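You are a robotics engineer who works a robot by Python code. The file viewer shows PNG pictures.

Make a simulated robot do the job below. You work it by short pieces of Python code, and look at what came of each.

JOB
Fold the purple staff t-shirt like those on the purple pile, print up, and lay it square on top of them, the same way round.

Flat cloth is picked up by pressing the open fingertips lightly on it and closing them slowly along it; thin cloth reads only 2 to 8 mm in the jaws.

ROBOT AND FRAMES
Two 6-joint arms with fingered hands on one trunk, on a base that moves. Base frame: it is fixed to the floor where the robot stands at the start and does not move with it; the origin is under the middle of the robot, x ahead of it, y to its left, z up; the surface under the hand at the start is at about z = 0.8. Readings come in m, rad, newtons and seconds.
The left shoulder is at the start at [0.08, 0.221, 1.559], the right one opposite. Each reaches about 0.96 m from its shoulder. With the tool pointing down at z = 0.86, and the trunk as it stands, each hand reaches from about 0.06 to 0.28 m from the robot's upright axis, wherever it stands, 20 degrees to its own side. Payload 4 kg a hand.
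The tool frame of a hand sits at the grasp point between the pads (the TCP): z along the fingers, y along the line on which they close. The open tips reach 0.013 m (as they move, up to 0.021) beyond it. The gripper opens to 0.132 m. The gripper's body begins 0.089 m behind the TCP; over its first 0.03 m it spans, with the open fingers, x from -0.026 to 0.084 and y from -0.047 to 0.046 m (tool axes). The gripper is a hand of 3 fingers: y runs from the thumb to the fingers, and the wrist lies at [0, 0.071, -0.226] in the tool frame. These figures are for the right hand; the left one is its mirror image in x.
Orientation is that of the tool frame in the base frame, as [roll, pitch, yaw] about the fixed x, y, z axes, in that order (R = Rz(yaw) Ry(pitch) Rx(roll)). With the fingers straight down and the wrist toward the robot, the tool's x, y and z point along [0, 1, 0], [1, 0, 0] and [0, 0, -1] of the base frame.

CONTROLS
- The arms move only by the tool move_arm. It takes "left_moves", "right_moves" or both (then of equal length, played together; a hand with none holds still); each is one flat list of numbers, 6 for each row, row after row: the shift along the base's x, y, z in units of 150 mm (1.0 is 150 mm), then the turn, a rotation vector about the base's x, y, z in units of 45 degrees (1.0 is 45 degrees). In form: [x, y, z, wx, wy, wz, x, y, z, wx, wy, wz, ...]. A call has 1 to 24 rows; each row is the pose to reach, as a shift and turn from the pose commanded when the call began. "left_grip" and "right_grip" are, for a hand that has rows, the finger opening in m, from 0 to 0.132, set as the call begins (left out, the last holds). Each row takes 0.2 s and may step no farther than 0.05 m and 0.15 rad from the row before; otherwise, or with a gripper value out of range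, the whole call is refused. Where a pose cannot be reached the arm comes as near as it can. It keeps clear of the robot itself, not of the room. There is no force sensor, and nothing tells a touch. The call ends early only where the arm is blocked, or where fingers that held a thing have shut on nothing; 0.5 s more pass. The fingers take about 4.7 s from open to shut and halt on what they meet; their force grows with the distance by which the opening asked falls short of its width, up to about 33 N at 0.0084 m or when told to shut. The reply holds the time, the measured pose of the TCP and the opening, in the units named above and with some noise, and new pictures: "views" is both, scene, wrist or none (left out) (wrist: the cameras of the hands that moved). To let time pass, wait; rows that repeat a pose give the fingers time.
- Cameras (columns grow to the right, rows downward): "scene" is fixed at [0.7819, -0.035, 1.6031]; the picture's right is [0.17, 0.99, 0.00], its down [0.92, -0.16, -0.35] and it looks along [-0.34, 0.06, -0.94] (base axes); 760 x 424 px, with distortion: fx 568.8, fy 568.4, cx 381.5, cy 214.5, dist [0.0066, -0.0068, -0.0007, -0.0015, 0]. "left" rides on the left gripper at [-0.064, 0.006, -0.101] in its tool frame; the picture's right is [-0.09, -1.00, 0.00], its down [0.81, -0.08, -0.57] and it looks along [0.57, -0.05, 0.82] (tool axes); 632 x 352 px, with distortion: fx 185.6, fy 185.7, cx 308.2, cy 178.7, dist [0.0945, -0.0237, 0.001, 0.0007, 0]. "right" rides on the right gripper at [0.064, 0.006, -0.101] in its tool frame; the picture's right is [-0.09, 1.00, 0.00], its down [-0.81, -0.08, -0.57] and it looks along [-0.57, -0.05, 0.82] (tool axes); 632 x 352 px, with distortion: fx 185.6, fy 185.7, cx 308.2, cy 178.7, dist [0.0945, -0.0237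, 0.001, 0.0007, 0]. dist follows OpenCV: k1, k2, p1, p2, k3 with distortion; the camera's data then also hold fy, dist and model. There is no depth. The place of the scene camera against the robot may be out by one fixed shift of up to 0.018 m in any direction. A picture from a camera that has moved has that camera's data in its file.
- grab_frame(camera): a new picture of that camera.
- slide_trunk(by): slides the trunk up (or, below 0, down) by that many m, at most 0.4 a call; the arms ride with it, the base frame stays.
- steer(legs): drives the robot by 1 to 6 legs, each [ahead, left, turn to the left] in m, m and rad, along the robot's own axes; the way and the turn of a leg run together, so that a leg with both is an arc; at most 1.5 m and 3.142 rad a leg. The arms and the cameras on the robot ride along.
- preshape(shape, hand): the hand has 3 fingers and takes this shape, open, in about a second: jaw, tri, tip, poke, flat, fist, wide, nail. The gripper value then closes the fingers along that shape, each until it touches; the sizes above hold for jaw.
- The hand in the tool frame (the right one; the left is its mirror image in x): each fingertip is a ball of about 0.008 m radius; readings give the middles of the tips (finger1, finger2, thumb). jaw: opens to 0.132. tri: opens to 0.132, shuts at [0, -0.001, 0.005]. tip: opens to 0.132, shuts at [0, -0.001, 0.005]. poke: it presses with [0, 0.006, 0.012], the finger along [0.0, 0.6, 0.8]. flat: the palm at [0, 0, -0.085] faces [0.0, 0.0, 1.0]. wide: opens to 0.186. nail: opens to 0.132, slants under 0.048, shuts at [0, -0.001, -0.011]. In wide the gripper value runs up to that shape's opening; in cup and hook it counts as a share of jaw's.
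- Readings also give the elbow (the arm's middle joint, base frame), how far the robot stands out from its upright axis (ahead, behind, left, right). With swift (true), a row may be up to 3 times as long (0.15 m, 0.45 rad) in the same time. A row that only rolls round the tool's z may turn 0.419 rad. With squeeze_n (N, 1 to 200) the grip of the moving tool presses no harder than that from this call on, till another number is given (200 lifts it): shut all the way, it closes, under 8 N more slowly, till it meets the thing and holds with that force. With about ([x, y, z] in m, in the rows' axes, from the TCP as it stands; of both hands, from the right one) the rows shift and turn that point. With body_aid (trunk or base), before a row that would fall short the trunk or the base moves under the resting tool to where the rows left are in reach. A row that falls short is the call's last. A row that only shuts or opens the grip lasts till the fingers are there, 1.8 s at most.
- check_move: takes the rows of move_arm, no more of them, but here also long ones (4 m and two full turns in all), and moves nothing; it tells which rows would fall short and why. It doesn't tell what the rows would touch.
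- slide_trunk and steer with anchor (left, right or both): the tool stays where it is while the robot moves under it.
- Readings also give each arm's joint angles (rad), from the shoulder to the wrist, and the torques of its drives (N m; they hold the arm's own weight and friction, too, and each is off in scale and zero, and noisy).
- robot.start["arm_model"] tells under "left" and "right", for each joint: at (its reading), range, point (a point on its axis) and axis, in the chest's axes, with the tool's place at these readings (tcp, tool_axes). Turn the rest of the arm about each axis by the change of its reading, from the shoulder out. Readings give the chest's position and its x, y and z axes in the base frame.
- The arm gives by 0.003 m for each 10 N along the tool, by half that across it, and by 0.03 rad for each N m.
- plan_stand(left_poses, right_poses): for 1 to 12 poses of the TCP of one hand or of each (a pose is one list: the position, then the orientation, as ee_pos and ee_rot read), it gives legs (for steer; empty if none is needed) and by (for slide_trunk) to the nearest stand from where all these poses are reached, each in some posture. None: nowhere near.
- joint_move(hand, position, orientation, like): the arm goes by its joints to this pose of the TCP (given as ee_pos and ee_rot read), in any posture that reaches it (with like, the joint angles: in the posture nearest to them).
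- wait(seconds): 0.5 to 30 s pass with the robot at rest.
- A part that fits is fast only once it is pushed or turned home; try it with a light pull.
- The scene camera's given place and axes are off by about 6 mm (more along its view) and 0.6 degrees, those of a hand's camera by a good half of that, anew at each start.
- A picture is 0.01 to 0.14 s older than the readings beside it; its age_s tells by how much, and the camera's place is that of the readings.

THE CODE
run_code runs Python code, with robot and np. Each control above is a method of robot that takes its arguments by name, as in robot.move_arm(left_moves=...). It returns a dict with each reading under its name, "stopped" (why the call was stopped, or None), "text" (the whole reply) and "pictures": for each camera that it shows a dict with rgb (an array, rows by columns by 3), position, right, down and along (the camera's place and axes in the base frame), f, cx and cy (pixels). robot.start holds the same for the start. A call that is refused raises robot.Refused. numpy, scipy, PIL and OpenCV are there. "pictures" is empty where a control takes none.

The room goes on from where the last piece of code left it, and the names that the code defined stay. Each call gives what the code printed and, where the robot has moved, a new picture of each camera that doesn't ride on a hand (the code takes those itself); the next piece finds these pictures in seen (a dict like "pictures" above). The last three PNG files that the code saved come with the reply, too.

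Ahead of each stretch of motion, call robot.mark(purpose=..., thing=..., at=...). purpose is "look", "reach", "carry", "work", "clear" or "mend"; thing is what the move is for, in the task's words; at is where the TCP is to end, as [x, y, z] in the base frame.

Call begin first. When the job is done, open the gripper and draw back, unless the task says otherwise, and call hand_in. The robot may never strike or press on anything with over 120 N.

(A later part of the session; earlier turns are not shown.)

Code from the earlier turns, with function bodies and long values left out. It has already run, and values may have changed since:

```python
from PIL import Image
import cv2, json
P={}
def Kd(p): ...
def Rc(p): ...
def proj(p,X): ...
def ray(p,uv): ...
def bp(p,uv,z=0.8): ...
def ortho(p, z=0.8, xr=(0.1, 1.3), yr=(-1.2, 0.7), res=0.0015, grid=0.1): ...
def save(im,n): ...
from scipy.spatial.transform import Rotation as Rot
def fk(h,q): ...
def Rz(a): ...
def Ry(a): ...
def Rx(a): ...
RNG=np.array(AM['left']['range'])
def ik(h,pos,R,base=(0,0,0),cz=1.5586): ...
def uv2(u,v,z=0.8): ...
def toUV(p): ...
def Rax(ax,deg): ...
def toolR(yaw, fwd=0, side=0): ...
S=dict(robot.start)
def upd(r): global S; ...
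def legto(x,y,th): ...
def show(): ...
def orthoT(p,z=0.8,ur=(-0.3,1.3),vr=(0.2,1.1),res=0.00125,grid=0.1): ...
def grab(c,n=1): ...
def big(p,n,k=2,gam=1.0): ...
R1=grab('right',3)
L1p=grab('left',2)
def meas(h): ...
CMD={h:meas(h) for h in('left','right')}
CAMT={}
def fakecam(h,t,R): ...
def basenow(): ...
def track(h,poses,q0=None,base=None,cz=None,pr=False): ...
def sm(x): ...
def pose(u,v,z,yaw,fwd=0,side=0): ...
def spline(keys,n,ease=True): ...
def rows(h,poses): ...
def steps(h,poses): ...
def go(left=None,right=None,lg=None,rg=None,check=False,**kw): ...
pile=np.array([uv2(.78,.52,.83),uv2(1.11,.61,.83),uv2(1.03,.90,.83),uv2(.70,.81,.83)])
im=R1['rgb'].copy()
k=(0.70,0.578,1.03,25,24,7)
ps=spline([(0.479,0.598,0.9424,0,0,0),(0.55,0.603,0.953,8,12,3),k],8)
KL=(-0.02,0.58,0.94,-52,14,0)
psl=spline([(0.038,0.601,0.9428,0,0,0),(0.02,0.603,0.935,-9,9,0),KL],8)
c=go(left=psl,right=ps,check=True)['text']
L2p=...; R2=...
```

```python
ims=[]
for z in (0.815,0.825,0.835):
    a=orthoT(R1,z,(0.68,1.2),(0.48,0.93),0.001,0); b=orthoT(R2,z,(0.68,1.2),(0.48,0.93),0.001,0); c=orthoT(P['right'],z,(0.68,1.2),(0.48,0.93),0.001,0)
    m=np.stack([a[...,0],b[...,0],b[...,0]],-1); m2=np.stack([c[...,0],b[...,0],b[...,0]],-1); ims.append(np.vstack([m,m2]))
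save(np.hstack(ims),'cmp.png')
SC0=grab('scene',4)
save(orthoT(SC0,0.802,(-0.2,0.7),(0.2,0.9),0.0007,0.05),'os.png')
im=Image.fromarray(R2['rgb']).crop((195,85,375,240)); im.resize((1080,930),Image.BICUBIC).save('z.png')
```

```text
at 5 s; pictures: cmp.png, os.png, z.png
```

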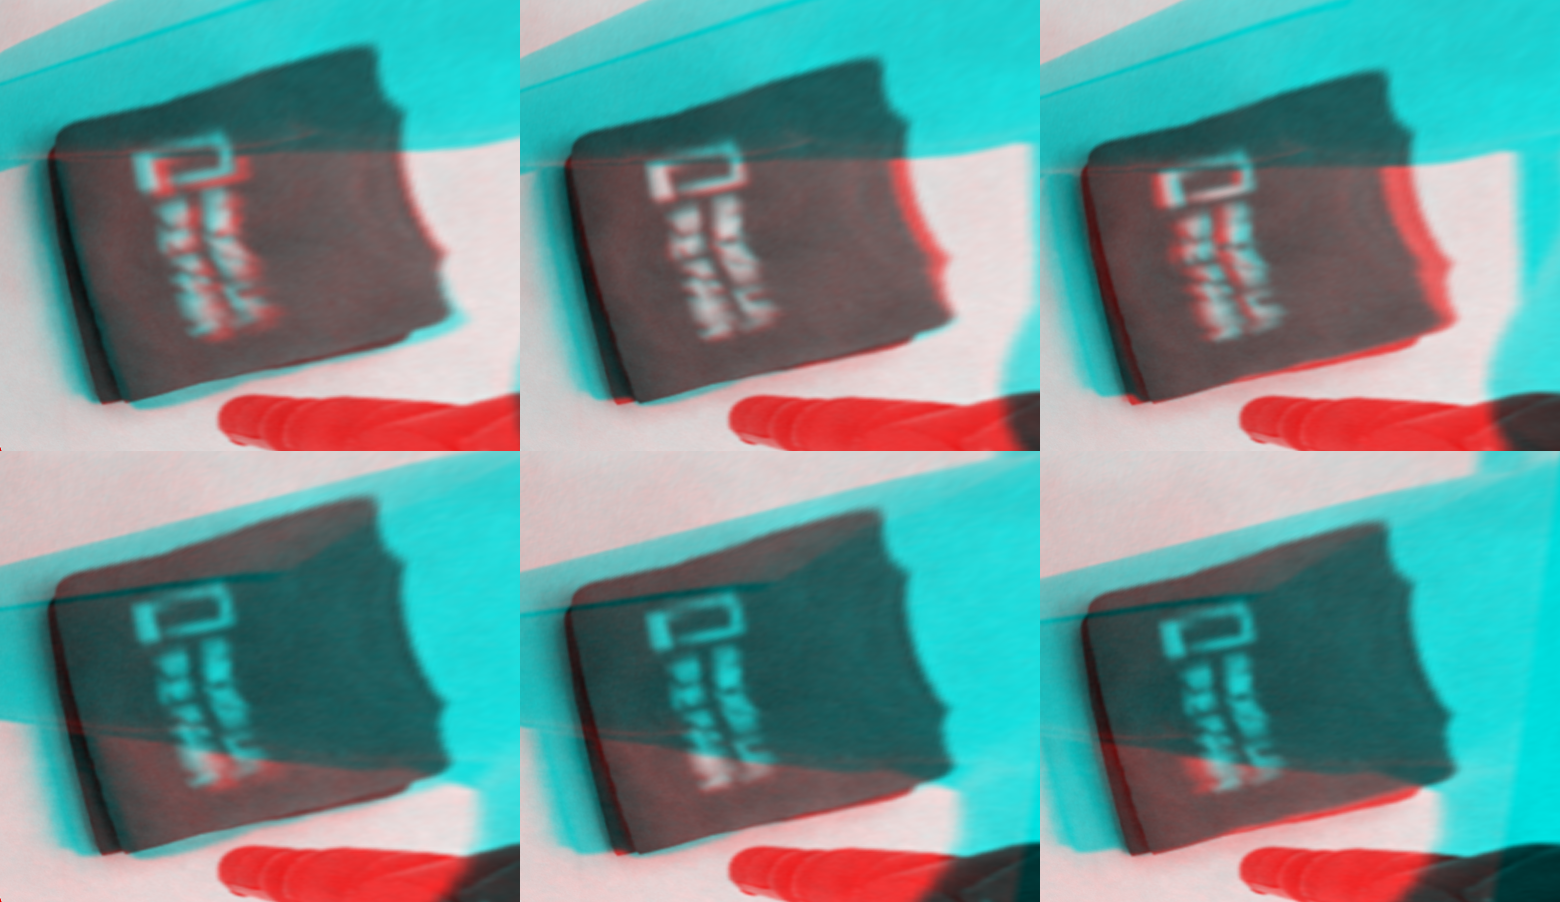

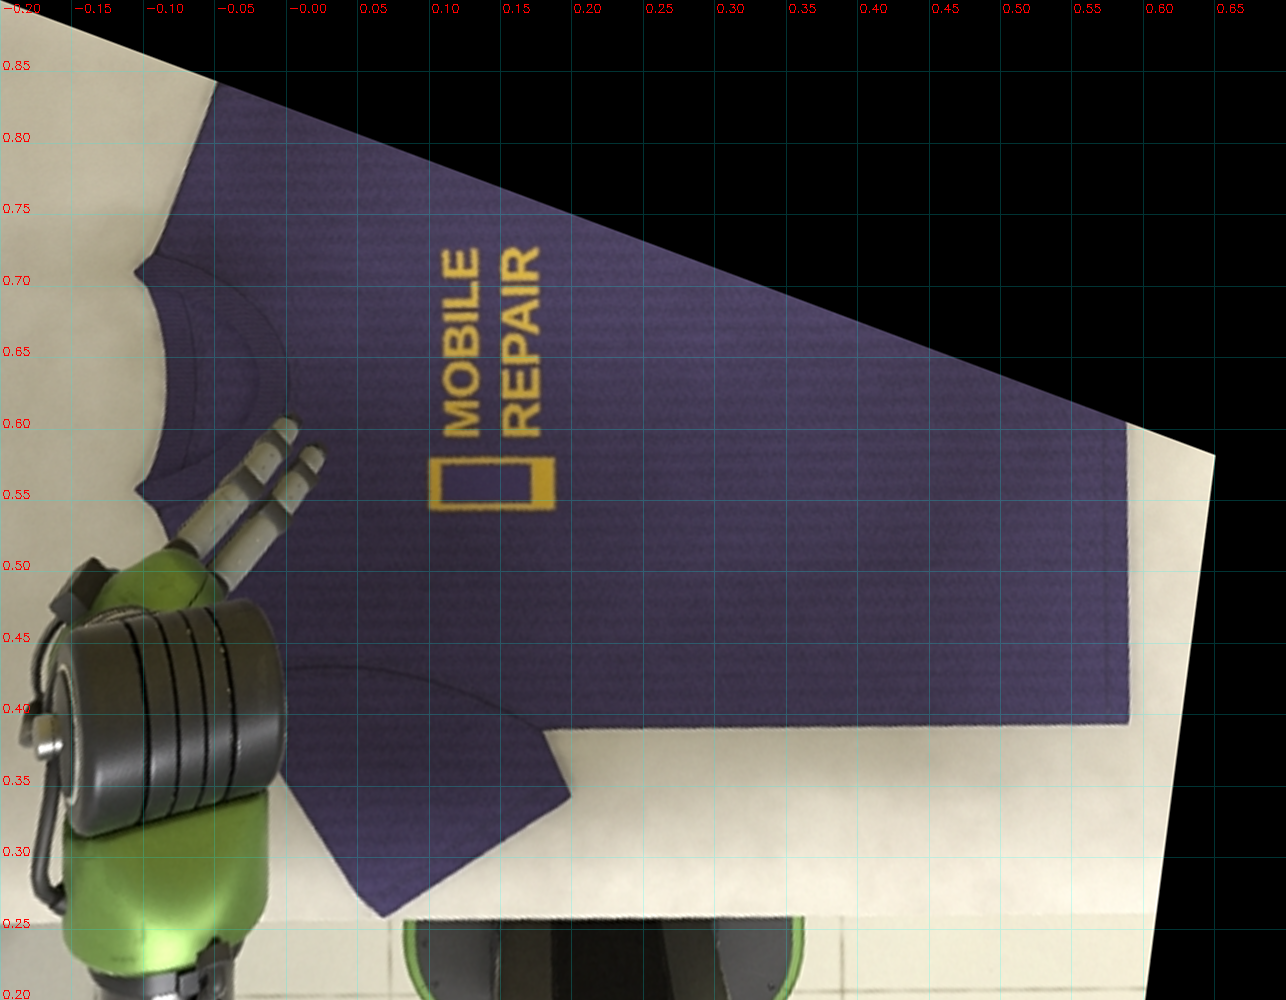

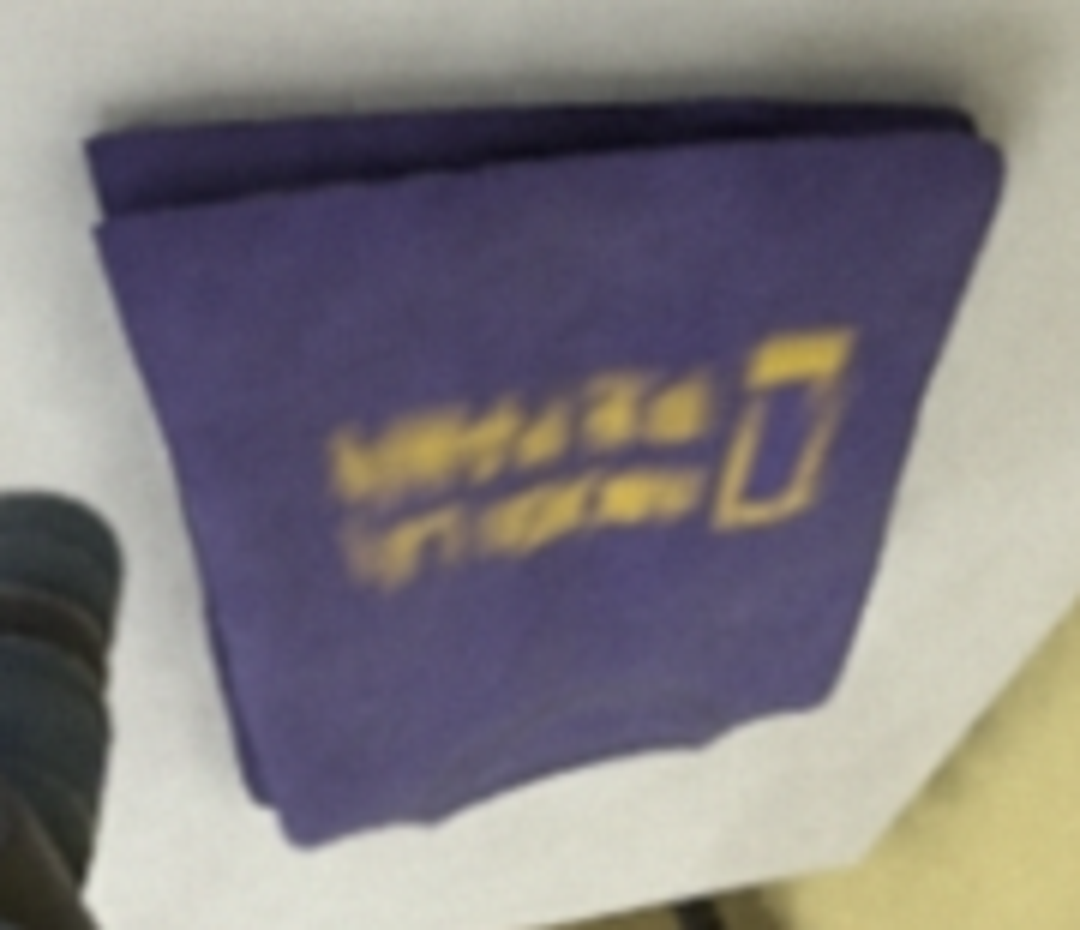

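```python
def tri(obs):
    A=np.zeros((3,3)); b=np.zeros(3)
    for p,uv in obs:
        d=ray(p,[uv])[0]; d/=np.linalg.norm(d); M=np.eye(3)-np.outer(d,d); A+=M; b+=M@np.array(p['position'])
    X=np.linalg.solve(A,b); return np.r_[toUV(X)[0],X[2]].round(4),[ (proj(p,X)[0]-uv).round(1).tolist() for p,uv in obs]
h2=lambda *a:(np.array(a)+0.5)/2-0.5
print('collar far',tri([(P['left'],h2(498,241)),(L1p,h2(476,388)),(L2p,h2(620,363))]))
print('collar near',tri([(P['left'],h2(739,216)),(L1p,h2(657,398)),(L2p,h2(781,259))]))
print('hem far',tri([(P['right'],h2(1106,411)),(R1,h2(1040,334)),(R2,h2(884,66))]))
UL,UR,VN=-0.04,0.56,0.498
pr=spline([(0.70,0.578,1.03,25,24,7),(0.60,0.52,0.92,105,8,0),(UR,VN,0.85,180,0,0)],23)
pl=spline([KL,(-0.035,0.52,0.895,-118,5,0),(UL,VN,0.85,-180,0,0)],23)
mr,jr,qr=track('right',pr); ml,jl,ql=track('left',pl)
print(mr,jr.max(),qr,steps('right',pr)); print(ml,jl.max(),ql,steps('left',pl))
print(go(left=pl,right=pr,check=True)['text'])
for cz in (1.5586,1.52):
  for name,keys in (('near',[(VN,.82,0),(0.54,0.92,8),(0.60,1.05,20),(0.48,0.93,28),(0.38,0.835,30)]),('far',[(0.625,.82,0),(0.54,0.95,5),(0.41,1.04,5),(0.51,0.92,0),(0.60,0.83,-15)])):
    a=spline([(UR,v,z,180,f,0) for v,z,f in keys],20); b=spline([(UL,v,z,-180,f,0) for v,z,f in keys],20)
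    print(cz,name,track('right',a,qr,cz=cz)[0].round(2),track('left',b,ql,cz=cz)[0].round(2))
```

```text
collar far (array([-0.112,  0.709,  0.797]), [[0.4, 0.2], [-0.5, 0.5], [-0.2, -0.6]])
collar near (array([-0.11 ,  0.555,  0.799]), [[0.2, -0.2], [-0.8, 0.9], [0.1, -1.6]])
hem far (array([0.594, 0.888, 0.799]), [[1.7, 0.5], [-0.6, -0.3], [-0.7, -0.1]])
[ 0.157  0.187  0.224  0.268  0.318  0.375  0.438  0.508  0.583  0.663  0.747  0.833  0.92   0.977  0.844  0.696  0.533  0.357  0.171 -0.018 -0.2   -0.368 -0.515] 0.18864475087180077 [ 0.234 -0.009  0.     1.366  0.245 -0.685 -3.517] (np.float64(0.014716003820014065), 0.13958239282102808)
[ 0.272  0.303  0.34   0.382  0.431  0.485  0.545  0.611  0.681  0.755  0.831  0.909  0.986  0.901  0.767  0.622  0.466  0.302  0.134 -0.032 -0.19  -0.334 -0.46 ] 0.16821071327880333 [ 0.209 -0.023  0.     1.383  0.21  -0.679 -3.462] (np.float64(0.007100630871012074), 0.1147032768833751)
left hand would fall short: row 21, 22, 23 (row 21: joint 6 at its end (1 is at the shoulder); short by 0.004 m and 0.087 rad; another posture of the arm reaches the last pose; with body_aid the robot looks for a place from which the rows are in reach)
right hand would fall short: row 21, 22, 23 (row 21: joint 6 at its end (1 is at the shoulder); short by 0.005 m and 0.105 rad; another posture of the arm reaches the last pose; with body_aid the robot looks for a place from which the rows are in reach)
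left fingertips at the last pose, as now bent (base frame): [[0.404, 0.131, 0.846], [0.409, 0.108, 0.846], [0.553, 0.147, 0.847]]
right fingertips at the last pose, as now bent (base frame): [[0.521, -0.482, 0.847], [0.517, -0.458, 0.847], [0.665, -0.442, 0.848]]
1.5586 near [-0.54 -0.53 -0.52 -0.5  -0.49 -0.47 -0.45 -0.43 -0.44 -0.47 -0.53 -0.66 -0.85 -1.1  -1.34 -1.59 -1.8  -1.97 -2.09 -2.18] [-0.49 -0.47 -0.46 -0.45 -0.44 -0.42 -0.4  -0.39 -0.39 -0.42 -0.48 -0.59 -0.77 -1.02 -1.29 -1.57 -1.81 -2.   -2.13 -2.22]
1.5586 far [-0.5  -0.47 -0.45 -0.45 -0.44 -0.44 -0.44 -0.45 -0.48 -0.49 -0.49 -0.48 -0.47 -0.45 -0.44 -0.43 -0.41 -0.4  -0.39 -0.4 ] [-0.44 -0.42 -0.41 -0.4  -0.4  -0.39 -0.4  -0.41 -0.43 -0.45 -0.45 -0.44 -0.42 -0.41 -0.4  -0.38 -0.37 -0.36 -0.35 -0.35]
1.52 near [-0.5  -0.48 -0.47 -0.46 -0.45 -0.43 -0.41 -0.4  -0.4  -0.42 -0.48 -0.57 -0.72 -0.92 -1.12 -1.33 -1.55 -1.73 -1.87 -1.97] [-0.44 -0.43 -0.42 -0.41 -0.4  -0.39 -0.37 -0.36 -0.36 -0.38 -0.43 -0.52 -0.65 -0.84 -1.04 -1.28 -1.52 -1.73 -1.89 -2.  ]
1.52 far [-0.44 -0.42 -0.42 -0.41 -0.41 -0.41 -0.41 -0.43 -0.45 -0.46 -0.46 -0.45 -0.44 -0.43 -0.42 -0.4  -0.39 -0.37 -0.36 -0.35] [-0.39 -0.38 -0.38 -0.37 -0.37 -0.37 -0.37 -0.38 -0.4  -0.42 -0.42 -0.41 -0.4  -0.38 -0.37 -0.36 -0.35 -0.34 -0.33 -0.32]
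at 5 s; pictures: scene
```

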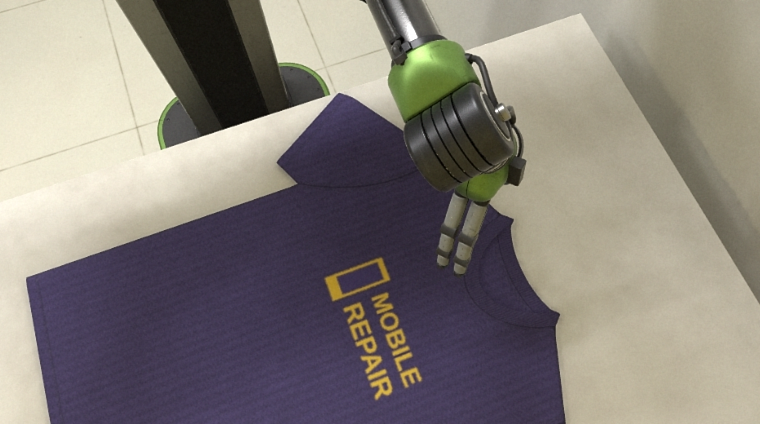

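```python
YW=175
kr=[(0.70,0.578,1.03,25,24,7),(0.63,0.53,0.96,-25,24,0),(0.585,0.505,0.905,-95,10,0),(UR,VN,0.85,-YW,0,0)]
kl=[KL,(-0.03,0.54,0.925,0,18,0),(-0.04,0.505,0.895,85,9,0),(UL,VN,0.85,YW,0,0)]
pr=spline(kr,24); pl=spline(kl,24)
mr,jr,qr=track('right',pr); ml,jl,ql=track('left',pl)
print(mr,jr.max(),qr,steps('right',pr)); print(ml,jl.max(),ql,steps('left',pl))
print(go(left=pl,right=pr,check=True)['text'])
for cz in (1.5586,1.52):
  for name,keys in (('near',[(VN,.82,0),(0.54,0.92,8),(0.60,1.05,15),(0.48,0.93,22),(0.38,0.835,25)]),('far',[(0.625,.82,0),(0.54,0.95,5),(0.41,1.04,5),(0.51,0.92,0),(0.60,0.83,-10)])):
    a=spline([(UR,v,z,-YW,f,0) for v,z,f in keys],20); b=spline([(UL,v,z,YW,f,0) for v,z,f in keys],20)
    print(cz,name,track('right',a,qr,cz=cz)[0].round(2),track('left',b,ql,cz=cz)[0].round(2),track('right',a,qr,cz=cz)[2])
```

```text
[0.099 0.068 0.042 0.025 0.017 0.022 0.041 0.064 0.09  0.124 0.169 0.227 0.3   0.388 0.489 0.594 0.703 0.812 0.918 1.018 0.886 0.722 0.554 0.387] 0.16832305710967344 [ 0.25  -0.004  0.     1.361  0.338 -0.714  2.615] (np.float64(0.01761595962101346), 0.17510754871828868)
[0.21  0.173 0.138 0.108 0.084 0.068 0.061 0.062 0.074 0.098 0.137 0.192 0.264 0.351 0.451 0.56  0.673 0.789 0.903 1.01  0.895 0.714 0.525 0.335] 0.18974622126522744 [ 0.226 -0.019  0.     1.378  0.307 -0.704  2.667] (np.float64(0.007441547443035342), 0.1954169403445507)
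left hand would fall short: row 19, 20, 21, 22, 23, 24 (row 19: joint 6 at its end (1 is at the shoulder); short by 0.002 m and 1.082 rad; another posture of the arm reaches the last pose; with body_aid the robot looks for a place from which the rows are in reach)
right hand would fall short: row 22, 23, 24 (row 22: joint 6 at its end (1 is at the shoulder); short by 0.001 m and 0.681 rad; another posture of the arm reaches the last pose; with body_aid the robot looks for a place from which the rows are in reach)
left fingertips at the last pose, as now bent (base frame): [[0.405, 0.138, 0.846], [0.407, 0.114, 0.846], [0.554, 0.141, 0.847]]
right fingertips at the last pose, as now bent (base frame): [[0.524, -0.488, 0.847], [0.517, -0.465, 0.847], [0.664, -0.436, 0.848]]
1.5586 near [0.43 0.41 0.4  0.38 0.35 0.31 0.27 0.25 0.24 0.26 0.32 0.41 0.54 0.7  0.85 0.81 0.79 0.76 0.75 0.74] [0.37 0.36 0.34 0.33 0.3  0.27 0.23 0.21 0.2  0.22 0.27 0.36 0.48 0.64 0.81 0.8  0.77 0.74 0.73 0.72] [ 0.559 -0.412  0.     1.505  1.506 -0.562  1.312]
1.5586 far [0.4  0.35 0.33 0.31 0.3  0.29 0.28 0.29 0.31 0.33 0.33 0.32 0.31 0.3  0.29 0.28 0.28 0.27 0.28 0.3 ] [0.34 0.3  0.28 0.27 0.25 0.24 0.24 0.25 0.27 0.28 0.28 0.27 0.26 0.25 0.25 0.24 0.24 0.23 0.23 0.25] [ 0.179  0.493  0.     0.625  0.254 -0.624  2.706]
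1.52 near [0.36 0.35 0.34 0.32 0.3  0.27 0.23 0.21 0.2  0.22 0.27 0.34 0.45 0.59 0.72 0.75 0.75 0.72 0.7  0.69] [0.31 0.3  0.29 0.28 0.26 0.23 0.2  0.18 0.17 0.19 0.23 0.3  0.4  0.53 0.67 0.74 0.73 0.7  0.68 0.67] [ 0.559 -0.465  0.     1.666  1.338 -0.578  1.51 ]
1.52 far [0.31 0.29 0.28 0.26 0.26 0.25 0.25 0.25 0.27 0.28 0.29 0.28 0.27 0.26 0.25 0.25 0.24 0.23 0.23 0.23] [0.27 0.25 0.23 0.22 0.22 0.21 0.21 0.22 0.23 0.24 0.24 0.24 0.23 0.22 0.21 0.21 0.2  0.2  0.19 0.2 ] [ 0.179  0.404  0.     0.896  0.206 -0.802  2.77 ]
at 5 s; pictures: scene
```

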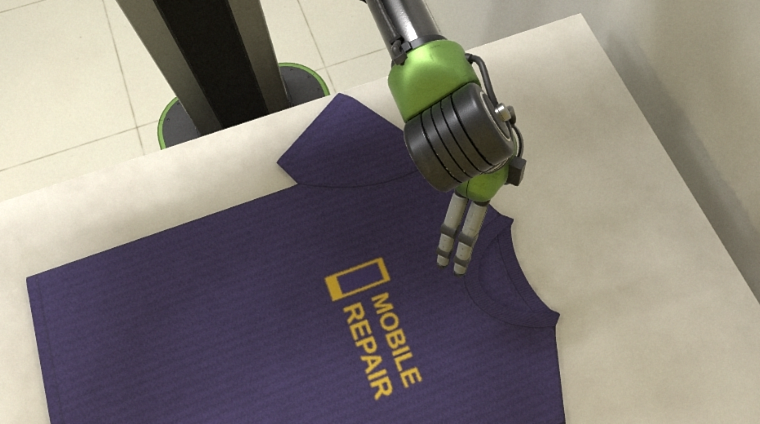

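```python
kr=[(0.70,0.578,1.03,25,24,7),(0.63,0.535,0.96,-25,27,0),(0.585,0.505,0.905,-95,11,0),(UR,VN,0.84,-YW,0,0)]
kl=[KL,(-0.03,0.54,0.925,0,20,0),(-0.04,0.505,0.895,85,9,0),(UL,VN,0.84,YW,0,0)]
pr=spline(kr,30,False); pl=spline(kl,30,False)
print(track('right',pr)[0].min(),track('left',pl)[0].min(),steps('right',pr),steps('left',pl))
c=go(left=pl[:18],right=pr[:18],check=True)['text']; print(c[:200])
assert 'short' not in c
robot.mark(purpose='reach',thing='purple staff t-shirt, near fold line at shoulder and hem',at=uv2(UR,VN,0.82).tolist())
go(left=pl[:18],right=pr[:18],lg=0.06,rg=0.06)
go(left=pl[18:],right=pr[18:]); show()
print(S['left_fingertips'],S['right_fingertips'])
R3=grab('right',3); L3=grab('left',3); big(R3,'r.png'); big(L3,'l.png')
```

```text
0.06260893148547209 0.08524826703819333 (np.float64(0.017223002975473974), 0.12301044707913468) (np.float64(0.007264034166871604), 0.13468022919156028)
every row is in reach
left fingertips at the last pose, as now bent (base frame): [[0.493, 0.21, 0.895], [0.469, 0.208, 0.891], [0.493, 0.06, 0.891]]
right fingertips at the last pose, as now bent (ba
left err mm [-3.   0.9  1.4] rad 0.004 w 0.0595
right err mm [-2.8  0.9  1.8] rad 0.004 w 0.0595
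left err mm [-3.   0.7  1.2] rad 0.007 w 0.0595
right err mm [-3.1  1.1  2.3] rad 0.003 w 0.0595
left uvz [-0.041  0.495] 0.8412 rot [3.136, 0.003, -1.473] w 0.0595 q [0.236, -0.028, 0.0, 1.368, 0.314, -0.695, 2.648] tq [0.85, 7.13, 0.4, 6.4, 0.11, 0.25, 0.02]
right uvz [0.558 0.495] 0.8423 rot [3.14, 0.002, -1.297] w 0.0595 q [0.25, -0.014, 0.0, 1.356, 0.342, -0.703, 2.611] tq [0.5, 8.34, -0.75, 7.12, -0.01, 0.4, 0.04]
base uv [ 0.253 -0.002] hd -0.3 chest [0.0493, -0.2477, 1.5586] t 12.7
[[-0.012, 0.0386, 0.0047], [0.0117, 0.0381, 0.0045], [-0.0009, -0.0388, 0.0043]] [[0.0115, 0.0376, 0.0052], [-0.0112, 0.037, 0.0047], [0.0004, -0.0394, 0.0039]]
at 13 s; pictures: scene, r.png, l.png
```

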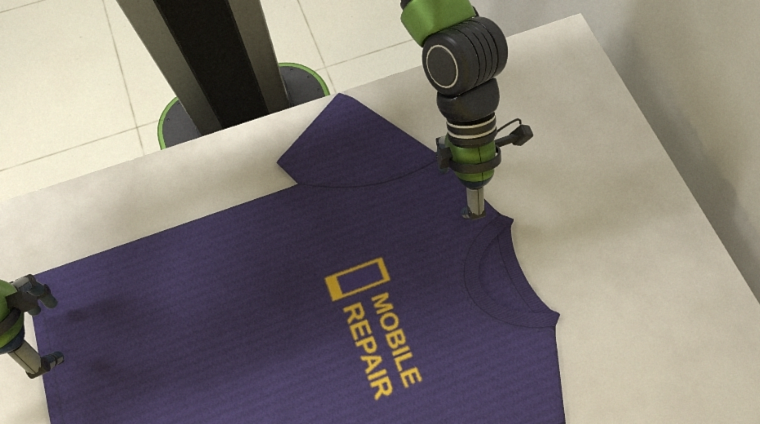

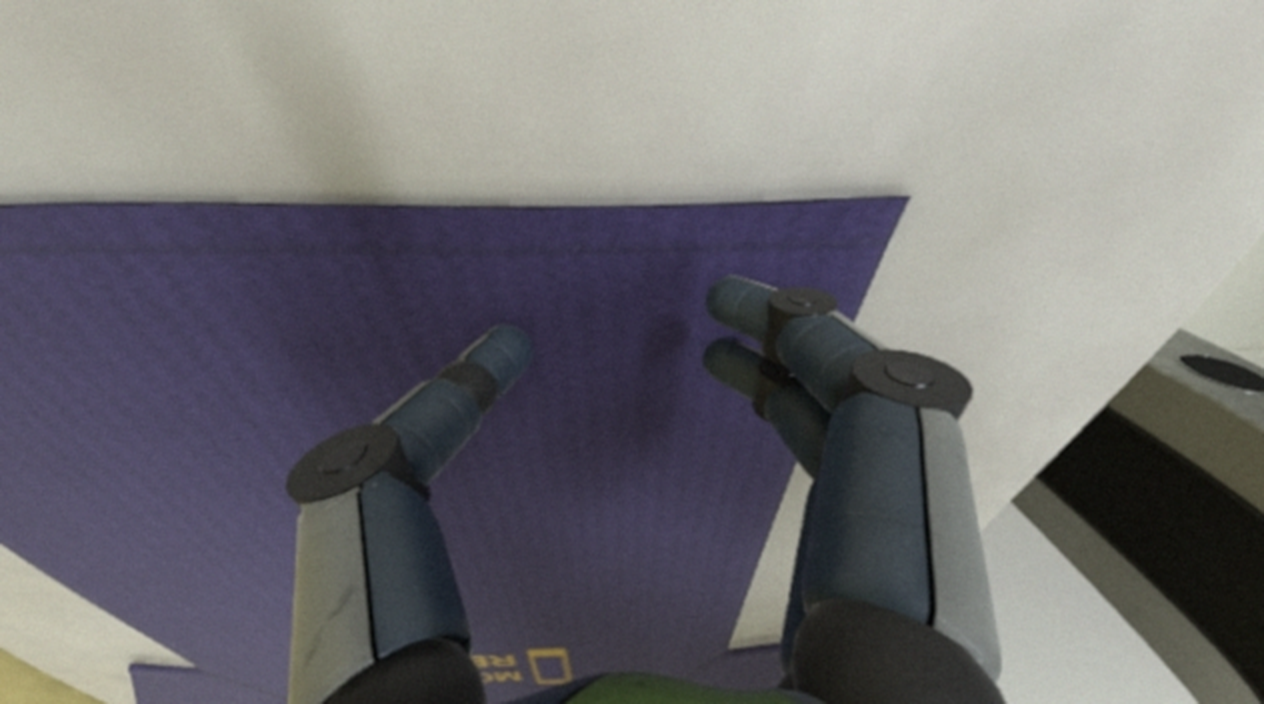

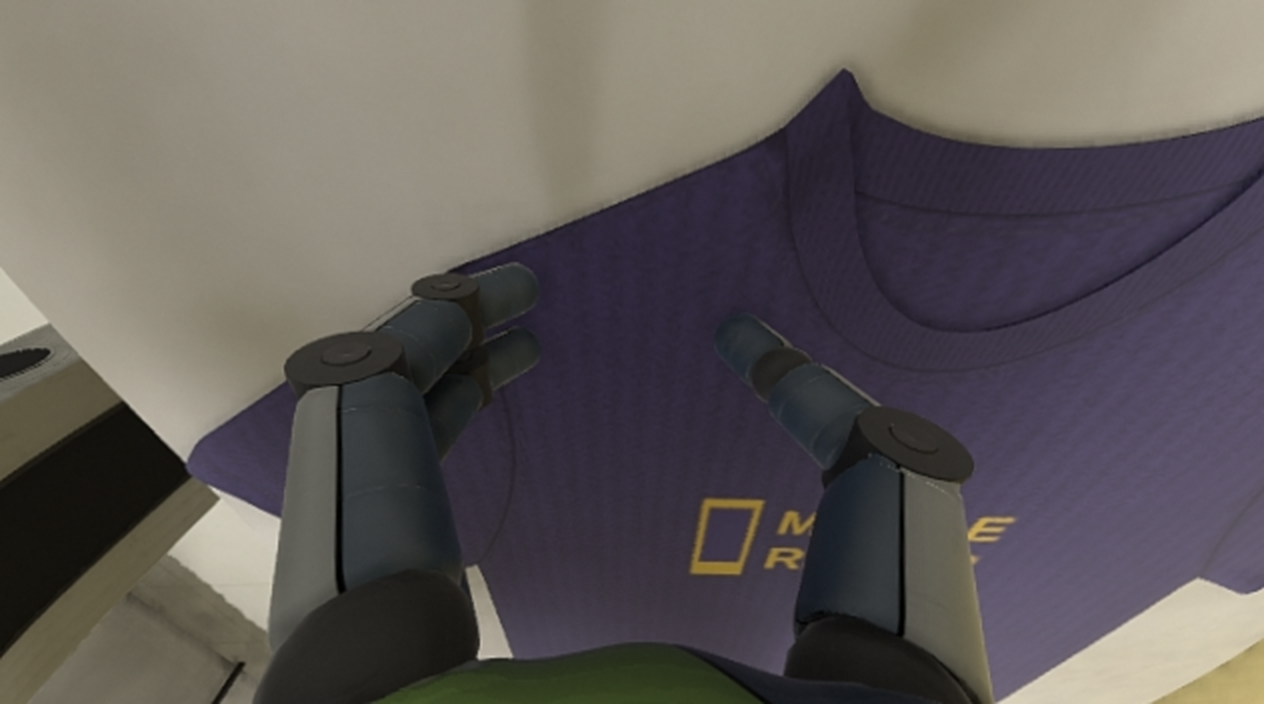

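```python
print('collar near',tri([(P['left'],h2(739,216)),(L1p,h2(657,398)),(L2p,h2(781,259)),(L3,h2(846,69))]))
print('collar near',tri([(P['left'],h2(739,216)),(L1p,h2(657,398)),(L3,h2(846,69))]))
print('hem near',tri([(P['right'],h2(551,503)),(R3,h2(910,197))]))
print('phone corner',tri([(L1p,h2(741,108)),(L3,h2(708,499))]))
for z in (0.798,0.802,0.806):
    print(z,toUV(bp(L3,[h2(846,69),h2(708,499),h2(690,574)],z)).round(4).tolist(),toUV(bp(R3,[h2(910,197),h2(570,683)],z)).round(4).tolist())
a=orthoT(L3,0.802,(-0.15,0.25),(0.3,0.75),0.0006,0.05); b=orthoT(R3,0.802,(0.3,0.7),(0.3,0.75),0.0006,0.05)
for im,h,u0 in((a,'left',-0.15),(b,'right',0.3)):
    t,R=meas(h)
    for f in S[h+'_fingertips']:
        q=toUV(t+R@np.array(f))[0]; cv2.circle(im,(int((q[0]-u0)/0.0006),int((0.75-q[1])/0.0006)),13,(255,0,0),1)
save(np.hstack([a,b]),'o.png')
# noise of the readings at rest
T=[robot.grab_frame(camera='left') for _ in range(6)]
print([k for k in T[0].keys()])
```

```text
collar near (array([-0.108,  0.557,  0.804]), [[0.2, -0.7], [-1.3, 1.8], [-1.4, 0.0], [-7.4, 2.8]])
collar near (array([-0.107,  0.557,  0.804]), [[-0.2, -0.9], [-1.5, 1.6], [-6.8, 3.7]])
hem near (array([0.592, 0.398, 0.805]), [[-0.6, 0.5], [-2.7, -0.2]])
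phone corner (array([0.097, 0.547, 0.804]), [[-5.2, 2.1], [-3.8, 1.9]])
0.798 [[-0.1091, 0.5629], [0.1017, 0.5538], [0.1925, 0.5522]] [[0.5903, 0.3913], [0.0897, 0.5482]]
0.802 [[-0.109, 0.5611], [0.0959, 0.5522], [0.1842, 0.5507]] [[0.5912, 0.3942], [0.1044, 0.5467]]
0.806 [[-0.1089, 0.5592], [0.0902, 0.5506], [0.1759, 0.5491]] [[0.5921, 0.397], [0.1191, 0.5452]]
['stopped', 'text', 'taken', 'pictures']
at 13 s; pictures: o.png
```

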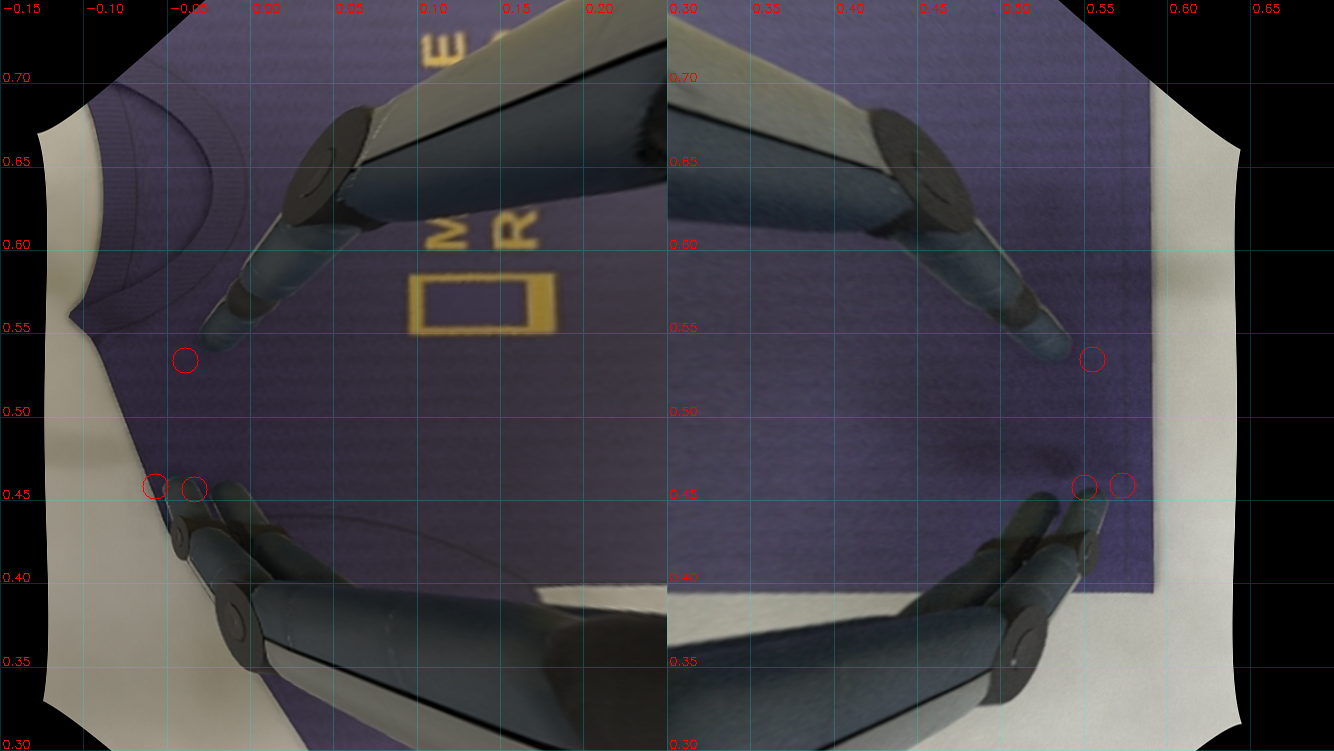

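```python
for h in CMD: CMD[h]=(meas(h)[0],CMD[h][1])
UL,UR,VN=-0.034,0.561,0.500
zs=[0.832,0.823,0.818,0.8152,0.814]
fr=[0.5,0.9,1,1,1]
pl=[pose(-0.041+(UL+0.041)*f,0.495+0.005*f,z,YW) for z,f in zip(zs,fr)]
pr=[pose(0.558+(UR-0.558)*f,0.495+0.005*f,z,-YW) for z,f in zip(zs,fr)]
go(left=pl,right=pr); show(); print(S['left_fingertips'],S['right_fingertips'])
R4=grab('right',2); L4=grab('left',2); big(R4,'r.png'); big(L4,'l.png')
```

```text
left err mm [0.6 0.2 1.5] rad 0.007 w 0.0595
right err mm [ 0.5 -0.2  1.8] rad 0.002 w 0.0598
left uvz [-0.034  0.501] 0.8155 rot [3.138, 0.003, -1.475] w 0.0595 q [0.211, 0.012, 0.0, 1.243, 0.33, -0.606, 2.635] tq [0.94, 6.57, 0.45, 4.95, 0.14, 0.04, 0.02]
right uvz [0.561 0.5  ] 0.8158 rot [3.14, 0.0, -1.295] w 0.0598 q [0.253, 0.035, 0.0, 1.216, 0.387, -0.62, 2.552] tq [0.52, 8.84, -0.7, 5.5, -0.05, 0.27, 0.04]
base uv [ 0.253 -0.002] hd -0.3 chest [0.0486, -0.2478, 1.5588] t 13.9
[[-0.012, 0.0386, 0.0047], [0.0117, 0.0381, 0.0045], [-0.0009, -0.0388, 0.0043]] [[0.0119, 0.038, 0.0054], [-0.0119, 0.0381, 0.005], [0.0004, -0.0394, 0.0039]]
at 14 s; pictures: scene, r.png, l.png
```

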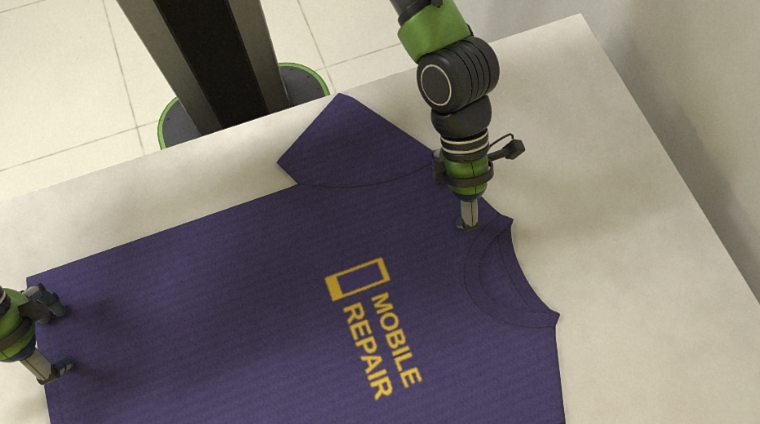

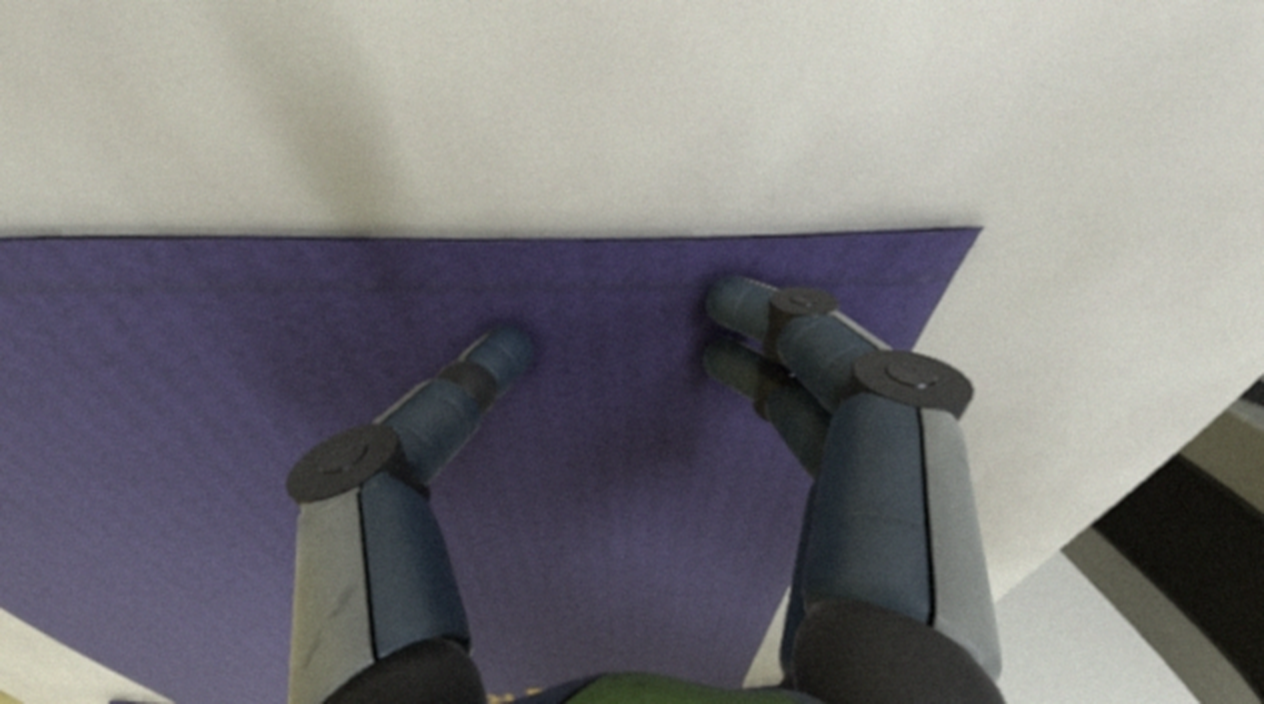

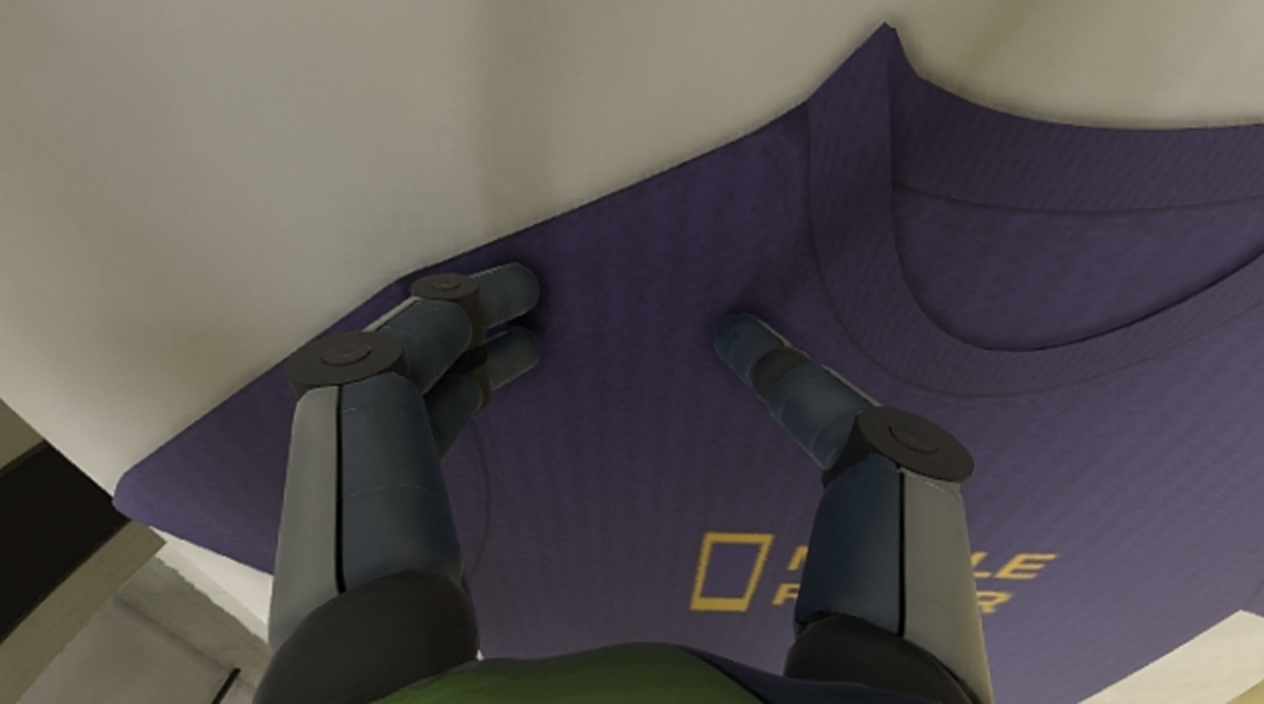

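```python
pl=[pose(UL,VN,0.812,YW)]; pr=[pose(UR,VN,0.812,-YW)]
go(left=pl,right=pr); show(); print(S['left_fingertips'],S['right_fingertips'])
ez=[S[h+'_ee_pos'][2]-0.812 for h in('left','right')]
if min(ez)>0.002:
    robot.mark(purpose='reach',thing='purple staff t-shirt, pinch at the near fold line',at=uv2(UR,VN,0.812).tolist())
    go(left=pl*3,right=pr*3,lg=0.0,rg=0.0); show(); print(S['left_fingertips'],S['right_fingertips'])
R4=grab('right',2); L4=grab('left',2); big(R4,'r.png'); big(L4,'l.png')
```

```text
left err mm [0.6 0.3 3.2] rad 0.007 w 0.0598
right err mm [ 1.2 -0.1  3.6] rad 0.006 w 0.0601
left uvz [-0.034  0.501] 0.8152 rot [3.138, 0.002, -1.475] w 0.0598 q [0.211, 0.016, 0.0, 1.236, 0.332, -0.604, 2.634] tq [1.18, 5.69, 0.56, 4.11, -0.25, -0.03, -0.04]
right uvz [0.561 0.501] 0.8156 rot [3.136, 0.0, -1.297] w 0.0601 q [0.25, 0.042, 0.0, 1.208, 0.379, -0.621, 2.559] tq [0.87, 6.81, -0.75, 3.51, -0.31, 0.12, -0.11]
base uv [ 0.253 -0.002] hd -0.3 chest [0.0474, -0.2478, 1.5588] t 14.6
[[-0.012, 0.0386, 0.0047], [0.0117, 0.0381, 0.0045], [-0.0009, -0.0388, 0.0043]] [[0.0119, 0.038, 0.0054], [-0.0119, 0.0381, 0.005], [0.0004, -0.0394, 0.0039]]
left err mm [0.3 0.1 3.2] rad 0.008 w 0.0039
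right err mm [1.5 0.1 3.2] rad 0.002 w 0.0004
left uvz [-0.034  0.5  ] 0.8152 rot [3.138, 0.005, -1.475] w 0.0039 q [0.211, 0.014, 0.0, 1.239, 0.326, -0.604, 2.637] tq [0.88, 5.68, 0.38, 4.21, -0.12, 0.13, -0.02]
right uvz [0.561 0.501] 0.8152 rot [3.142, 0.002, -1.295] w 0.0004 q [0.251, 0.04, 0.0, 1.21, 0.389, -0.616, 2.55] tq [1.35, 6.81, -0.78, 4.17, -0.18, 0.1, -0.09]
base uv [ 0.253 -0.002] hd -0.3 chest [0.0475, -0.2481, 1.5587] t 19.0
[[-0.0123, 0.0062, 0.0055], [0.0121, 0.0068, 0.0054], [0.0, -0.0135, 0.0034]] [[0.0114, 0.0102, 0.0055], [-0.0124, 0.0112, 0.0043], [-0.0007, -0.005, 0.0046]]
at 20 s; pictures: scene, r.png, l.png
```

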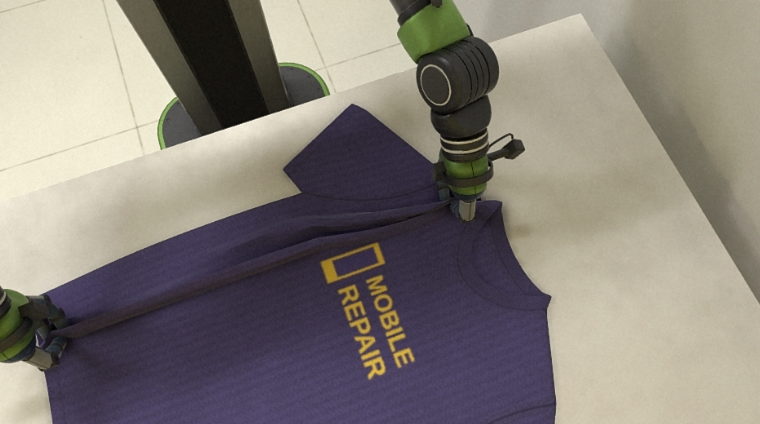

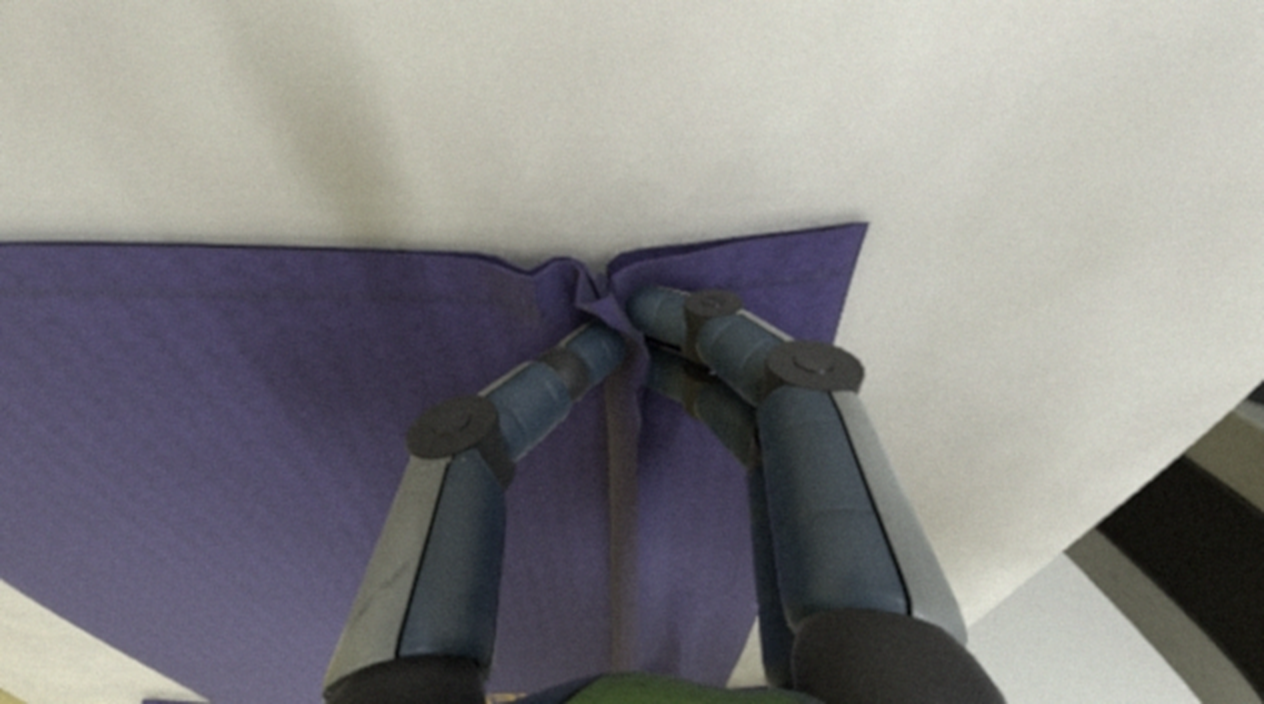

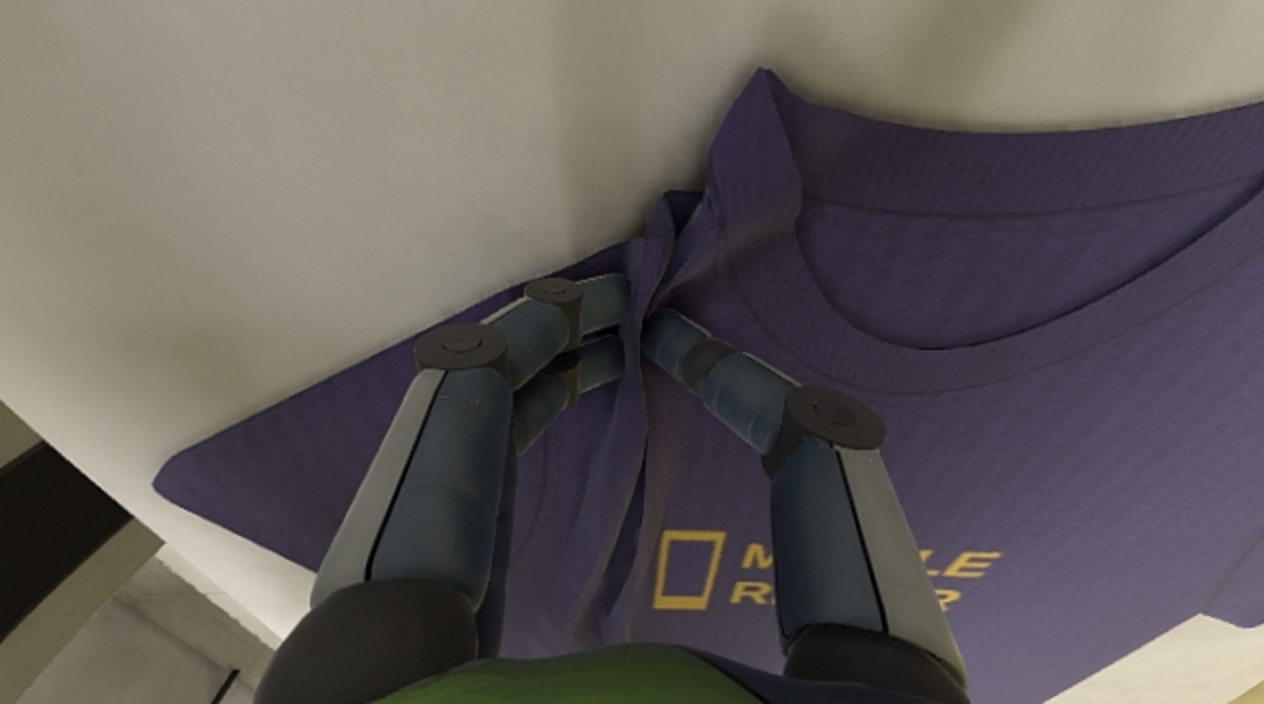

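```python
def both(keys,n,ease=True,du=(0,0)):
    # keys: (v,z,fwd)
    m=len(keys); f=np.linspace(du[0],du[1],m)
    a=spline([(UL-d,v,z,YW,fw,0) for (v,z,fw),d in zip(keys,f)],n,ease)
    b=spline([(UR+d,v,z,-YW,fw,0) for (v,z,fw),d in zip(keys,f)],n,ease)
    print('margins',track('left',a)[0].min().round(2),track('right',b)[0].min().round(2),'steps',np.round(steps('left',a),3),np.round(steps('right',b),3))
    return a,b
def look(n=2):
    global Rk,Lk
    Rk=grab('right',n); Lk=grab('left',n); big(Rk,'r.png',gam=0.8); big(Lk,'l.png',gam=0.8)
pl,pr=both([(VN,0.812,0),(0.504,0.84,0),(0.525,0.90,4)],7,du=(0,0.002))
robot.mark(purpose='work',thing='purple staff t-shirt, fold the near side under',at=uv2(UR,0.36,0.83).tolist())
go(left=pl,right=pr); show(); look()
```

```text
margins 0.29 0.36 steps [0.015 0.02 ] [0.015 0.02 ]
left err mm [ 0.2 -0.2 -0.1] rad 0.007 w 0.0038
right err mm [ 0.8 -0.2  0. ] rad 0.006 w 0.0
left uvz [-0.036  0.525] 0.8999 rot [-3.079, 0.005, -1.468] w 0.0038 q [0.211, -0.031, 0.0, 1.534, 0.278, -0.778, 2.726] tq [1.47, 7.64, 0.39, 7.31, -0.11, 0.26, -0.04]
right uvz [0.563 0.526] 0.9 rot [-3.077, -0.003, -1.295] w 0.0 q [0.253, -0.007, 0.0, 1.508, 0.333, -0.792, 2.644] tq [1.79, 10.0, -0.73, 7.23, -0.15, 0.46, -0.14]
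base uv [ 0.253 -0.002] hd -0.3 chest [0.0495, -0.2477, 1.5586] t 22.8
at 23 s; pictures: scene, r.png, l.png
```

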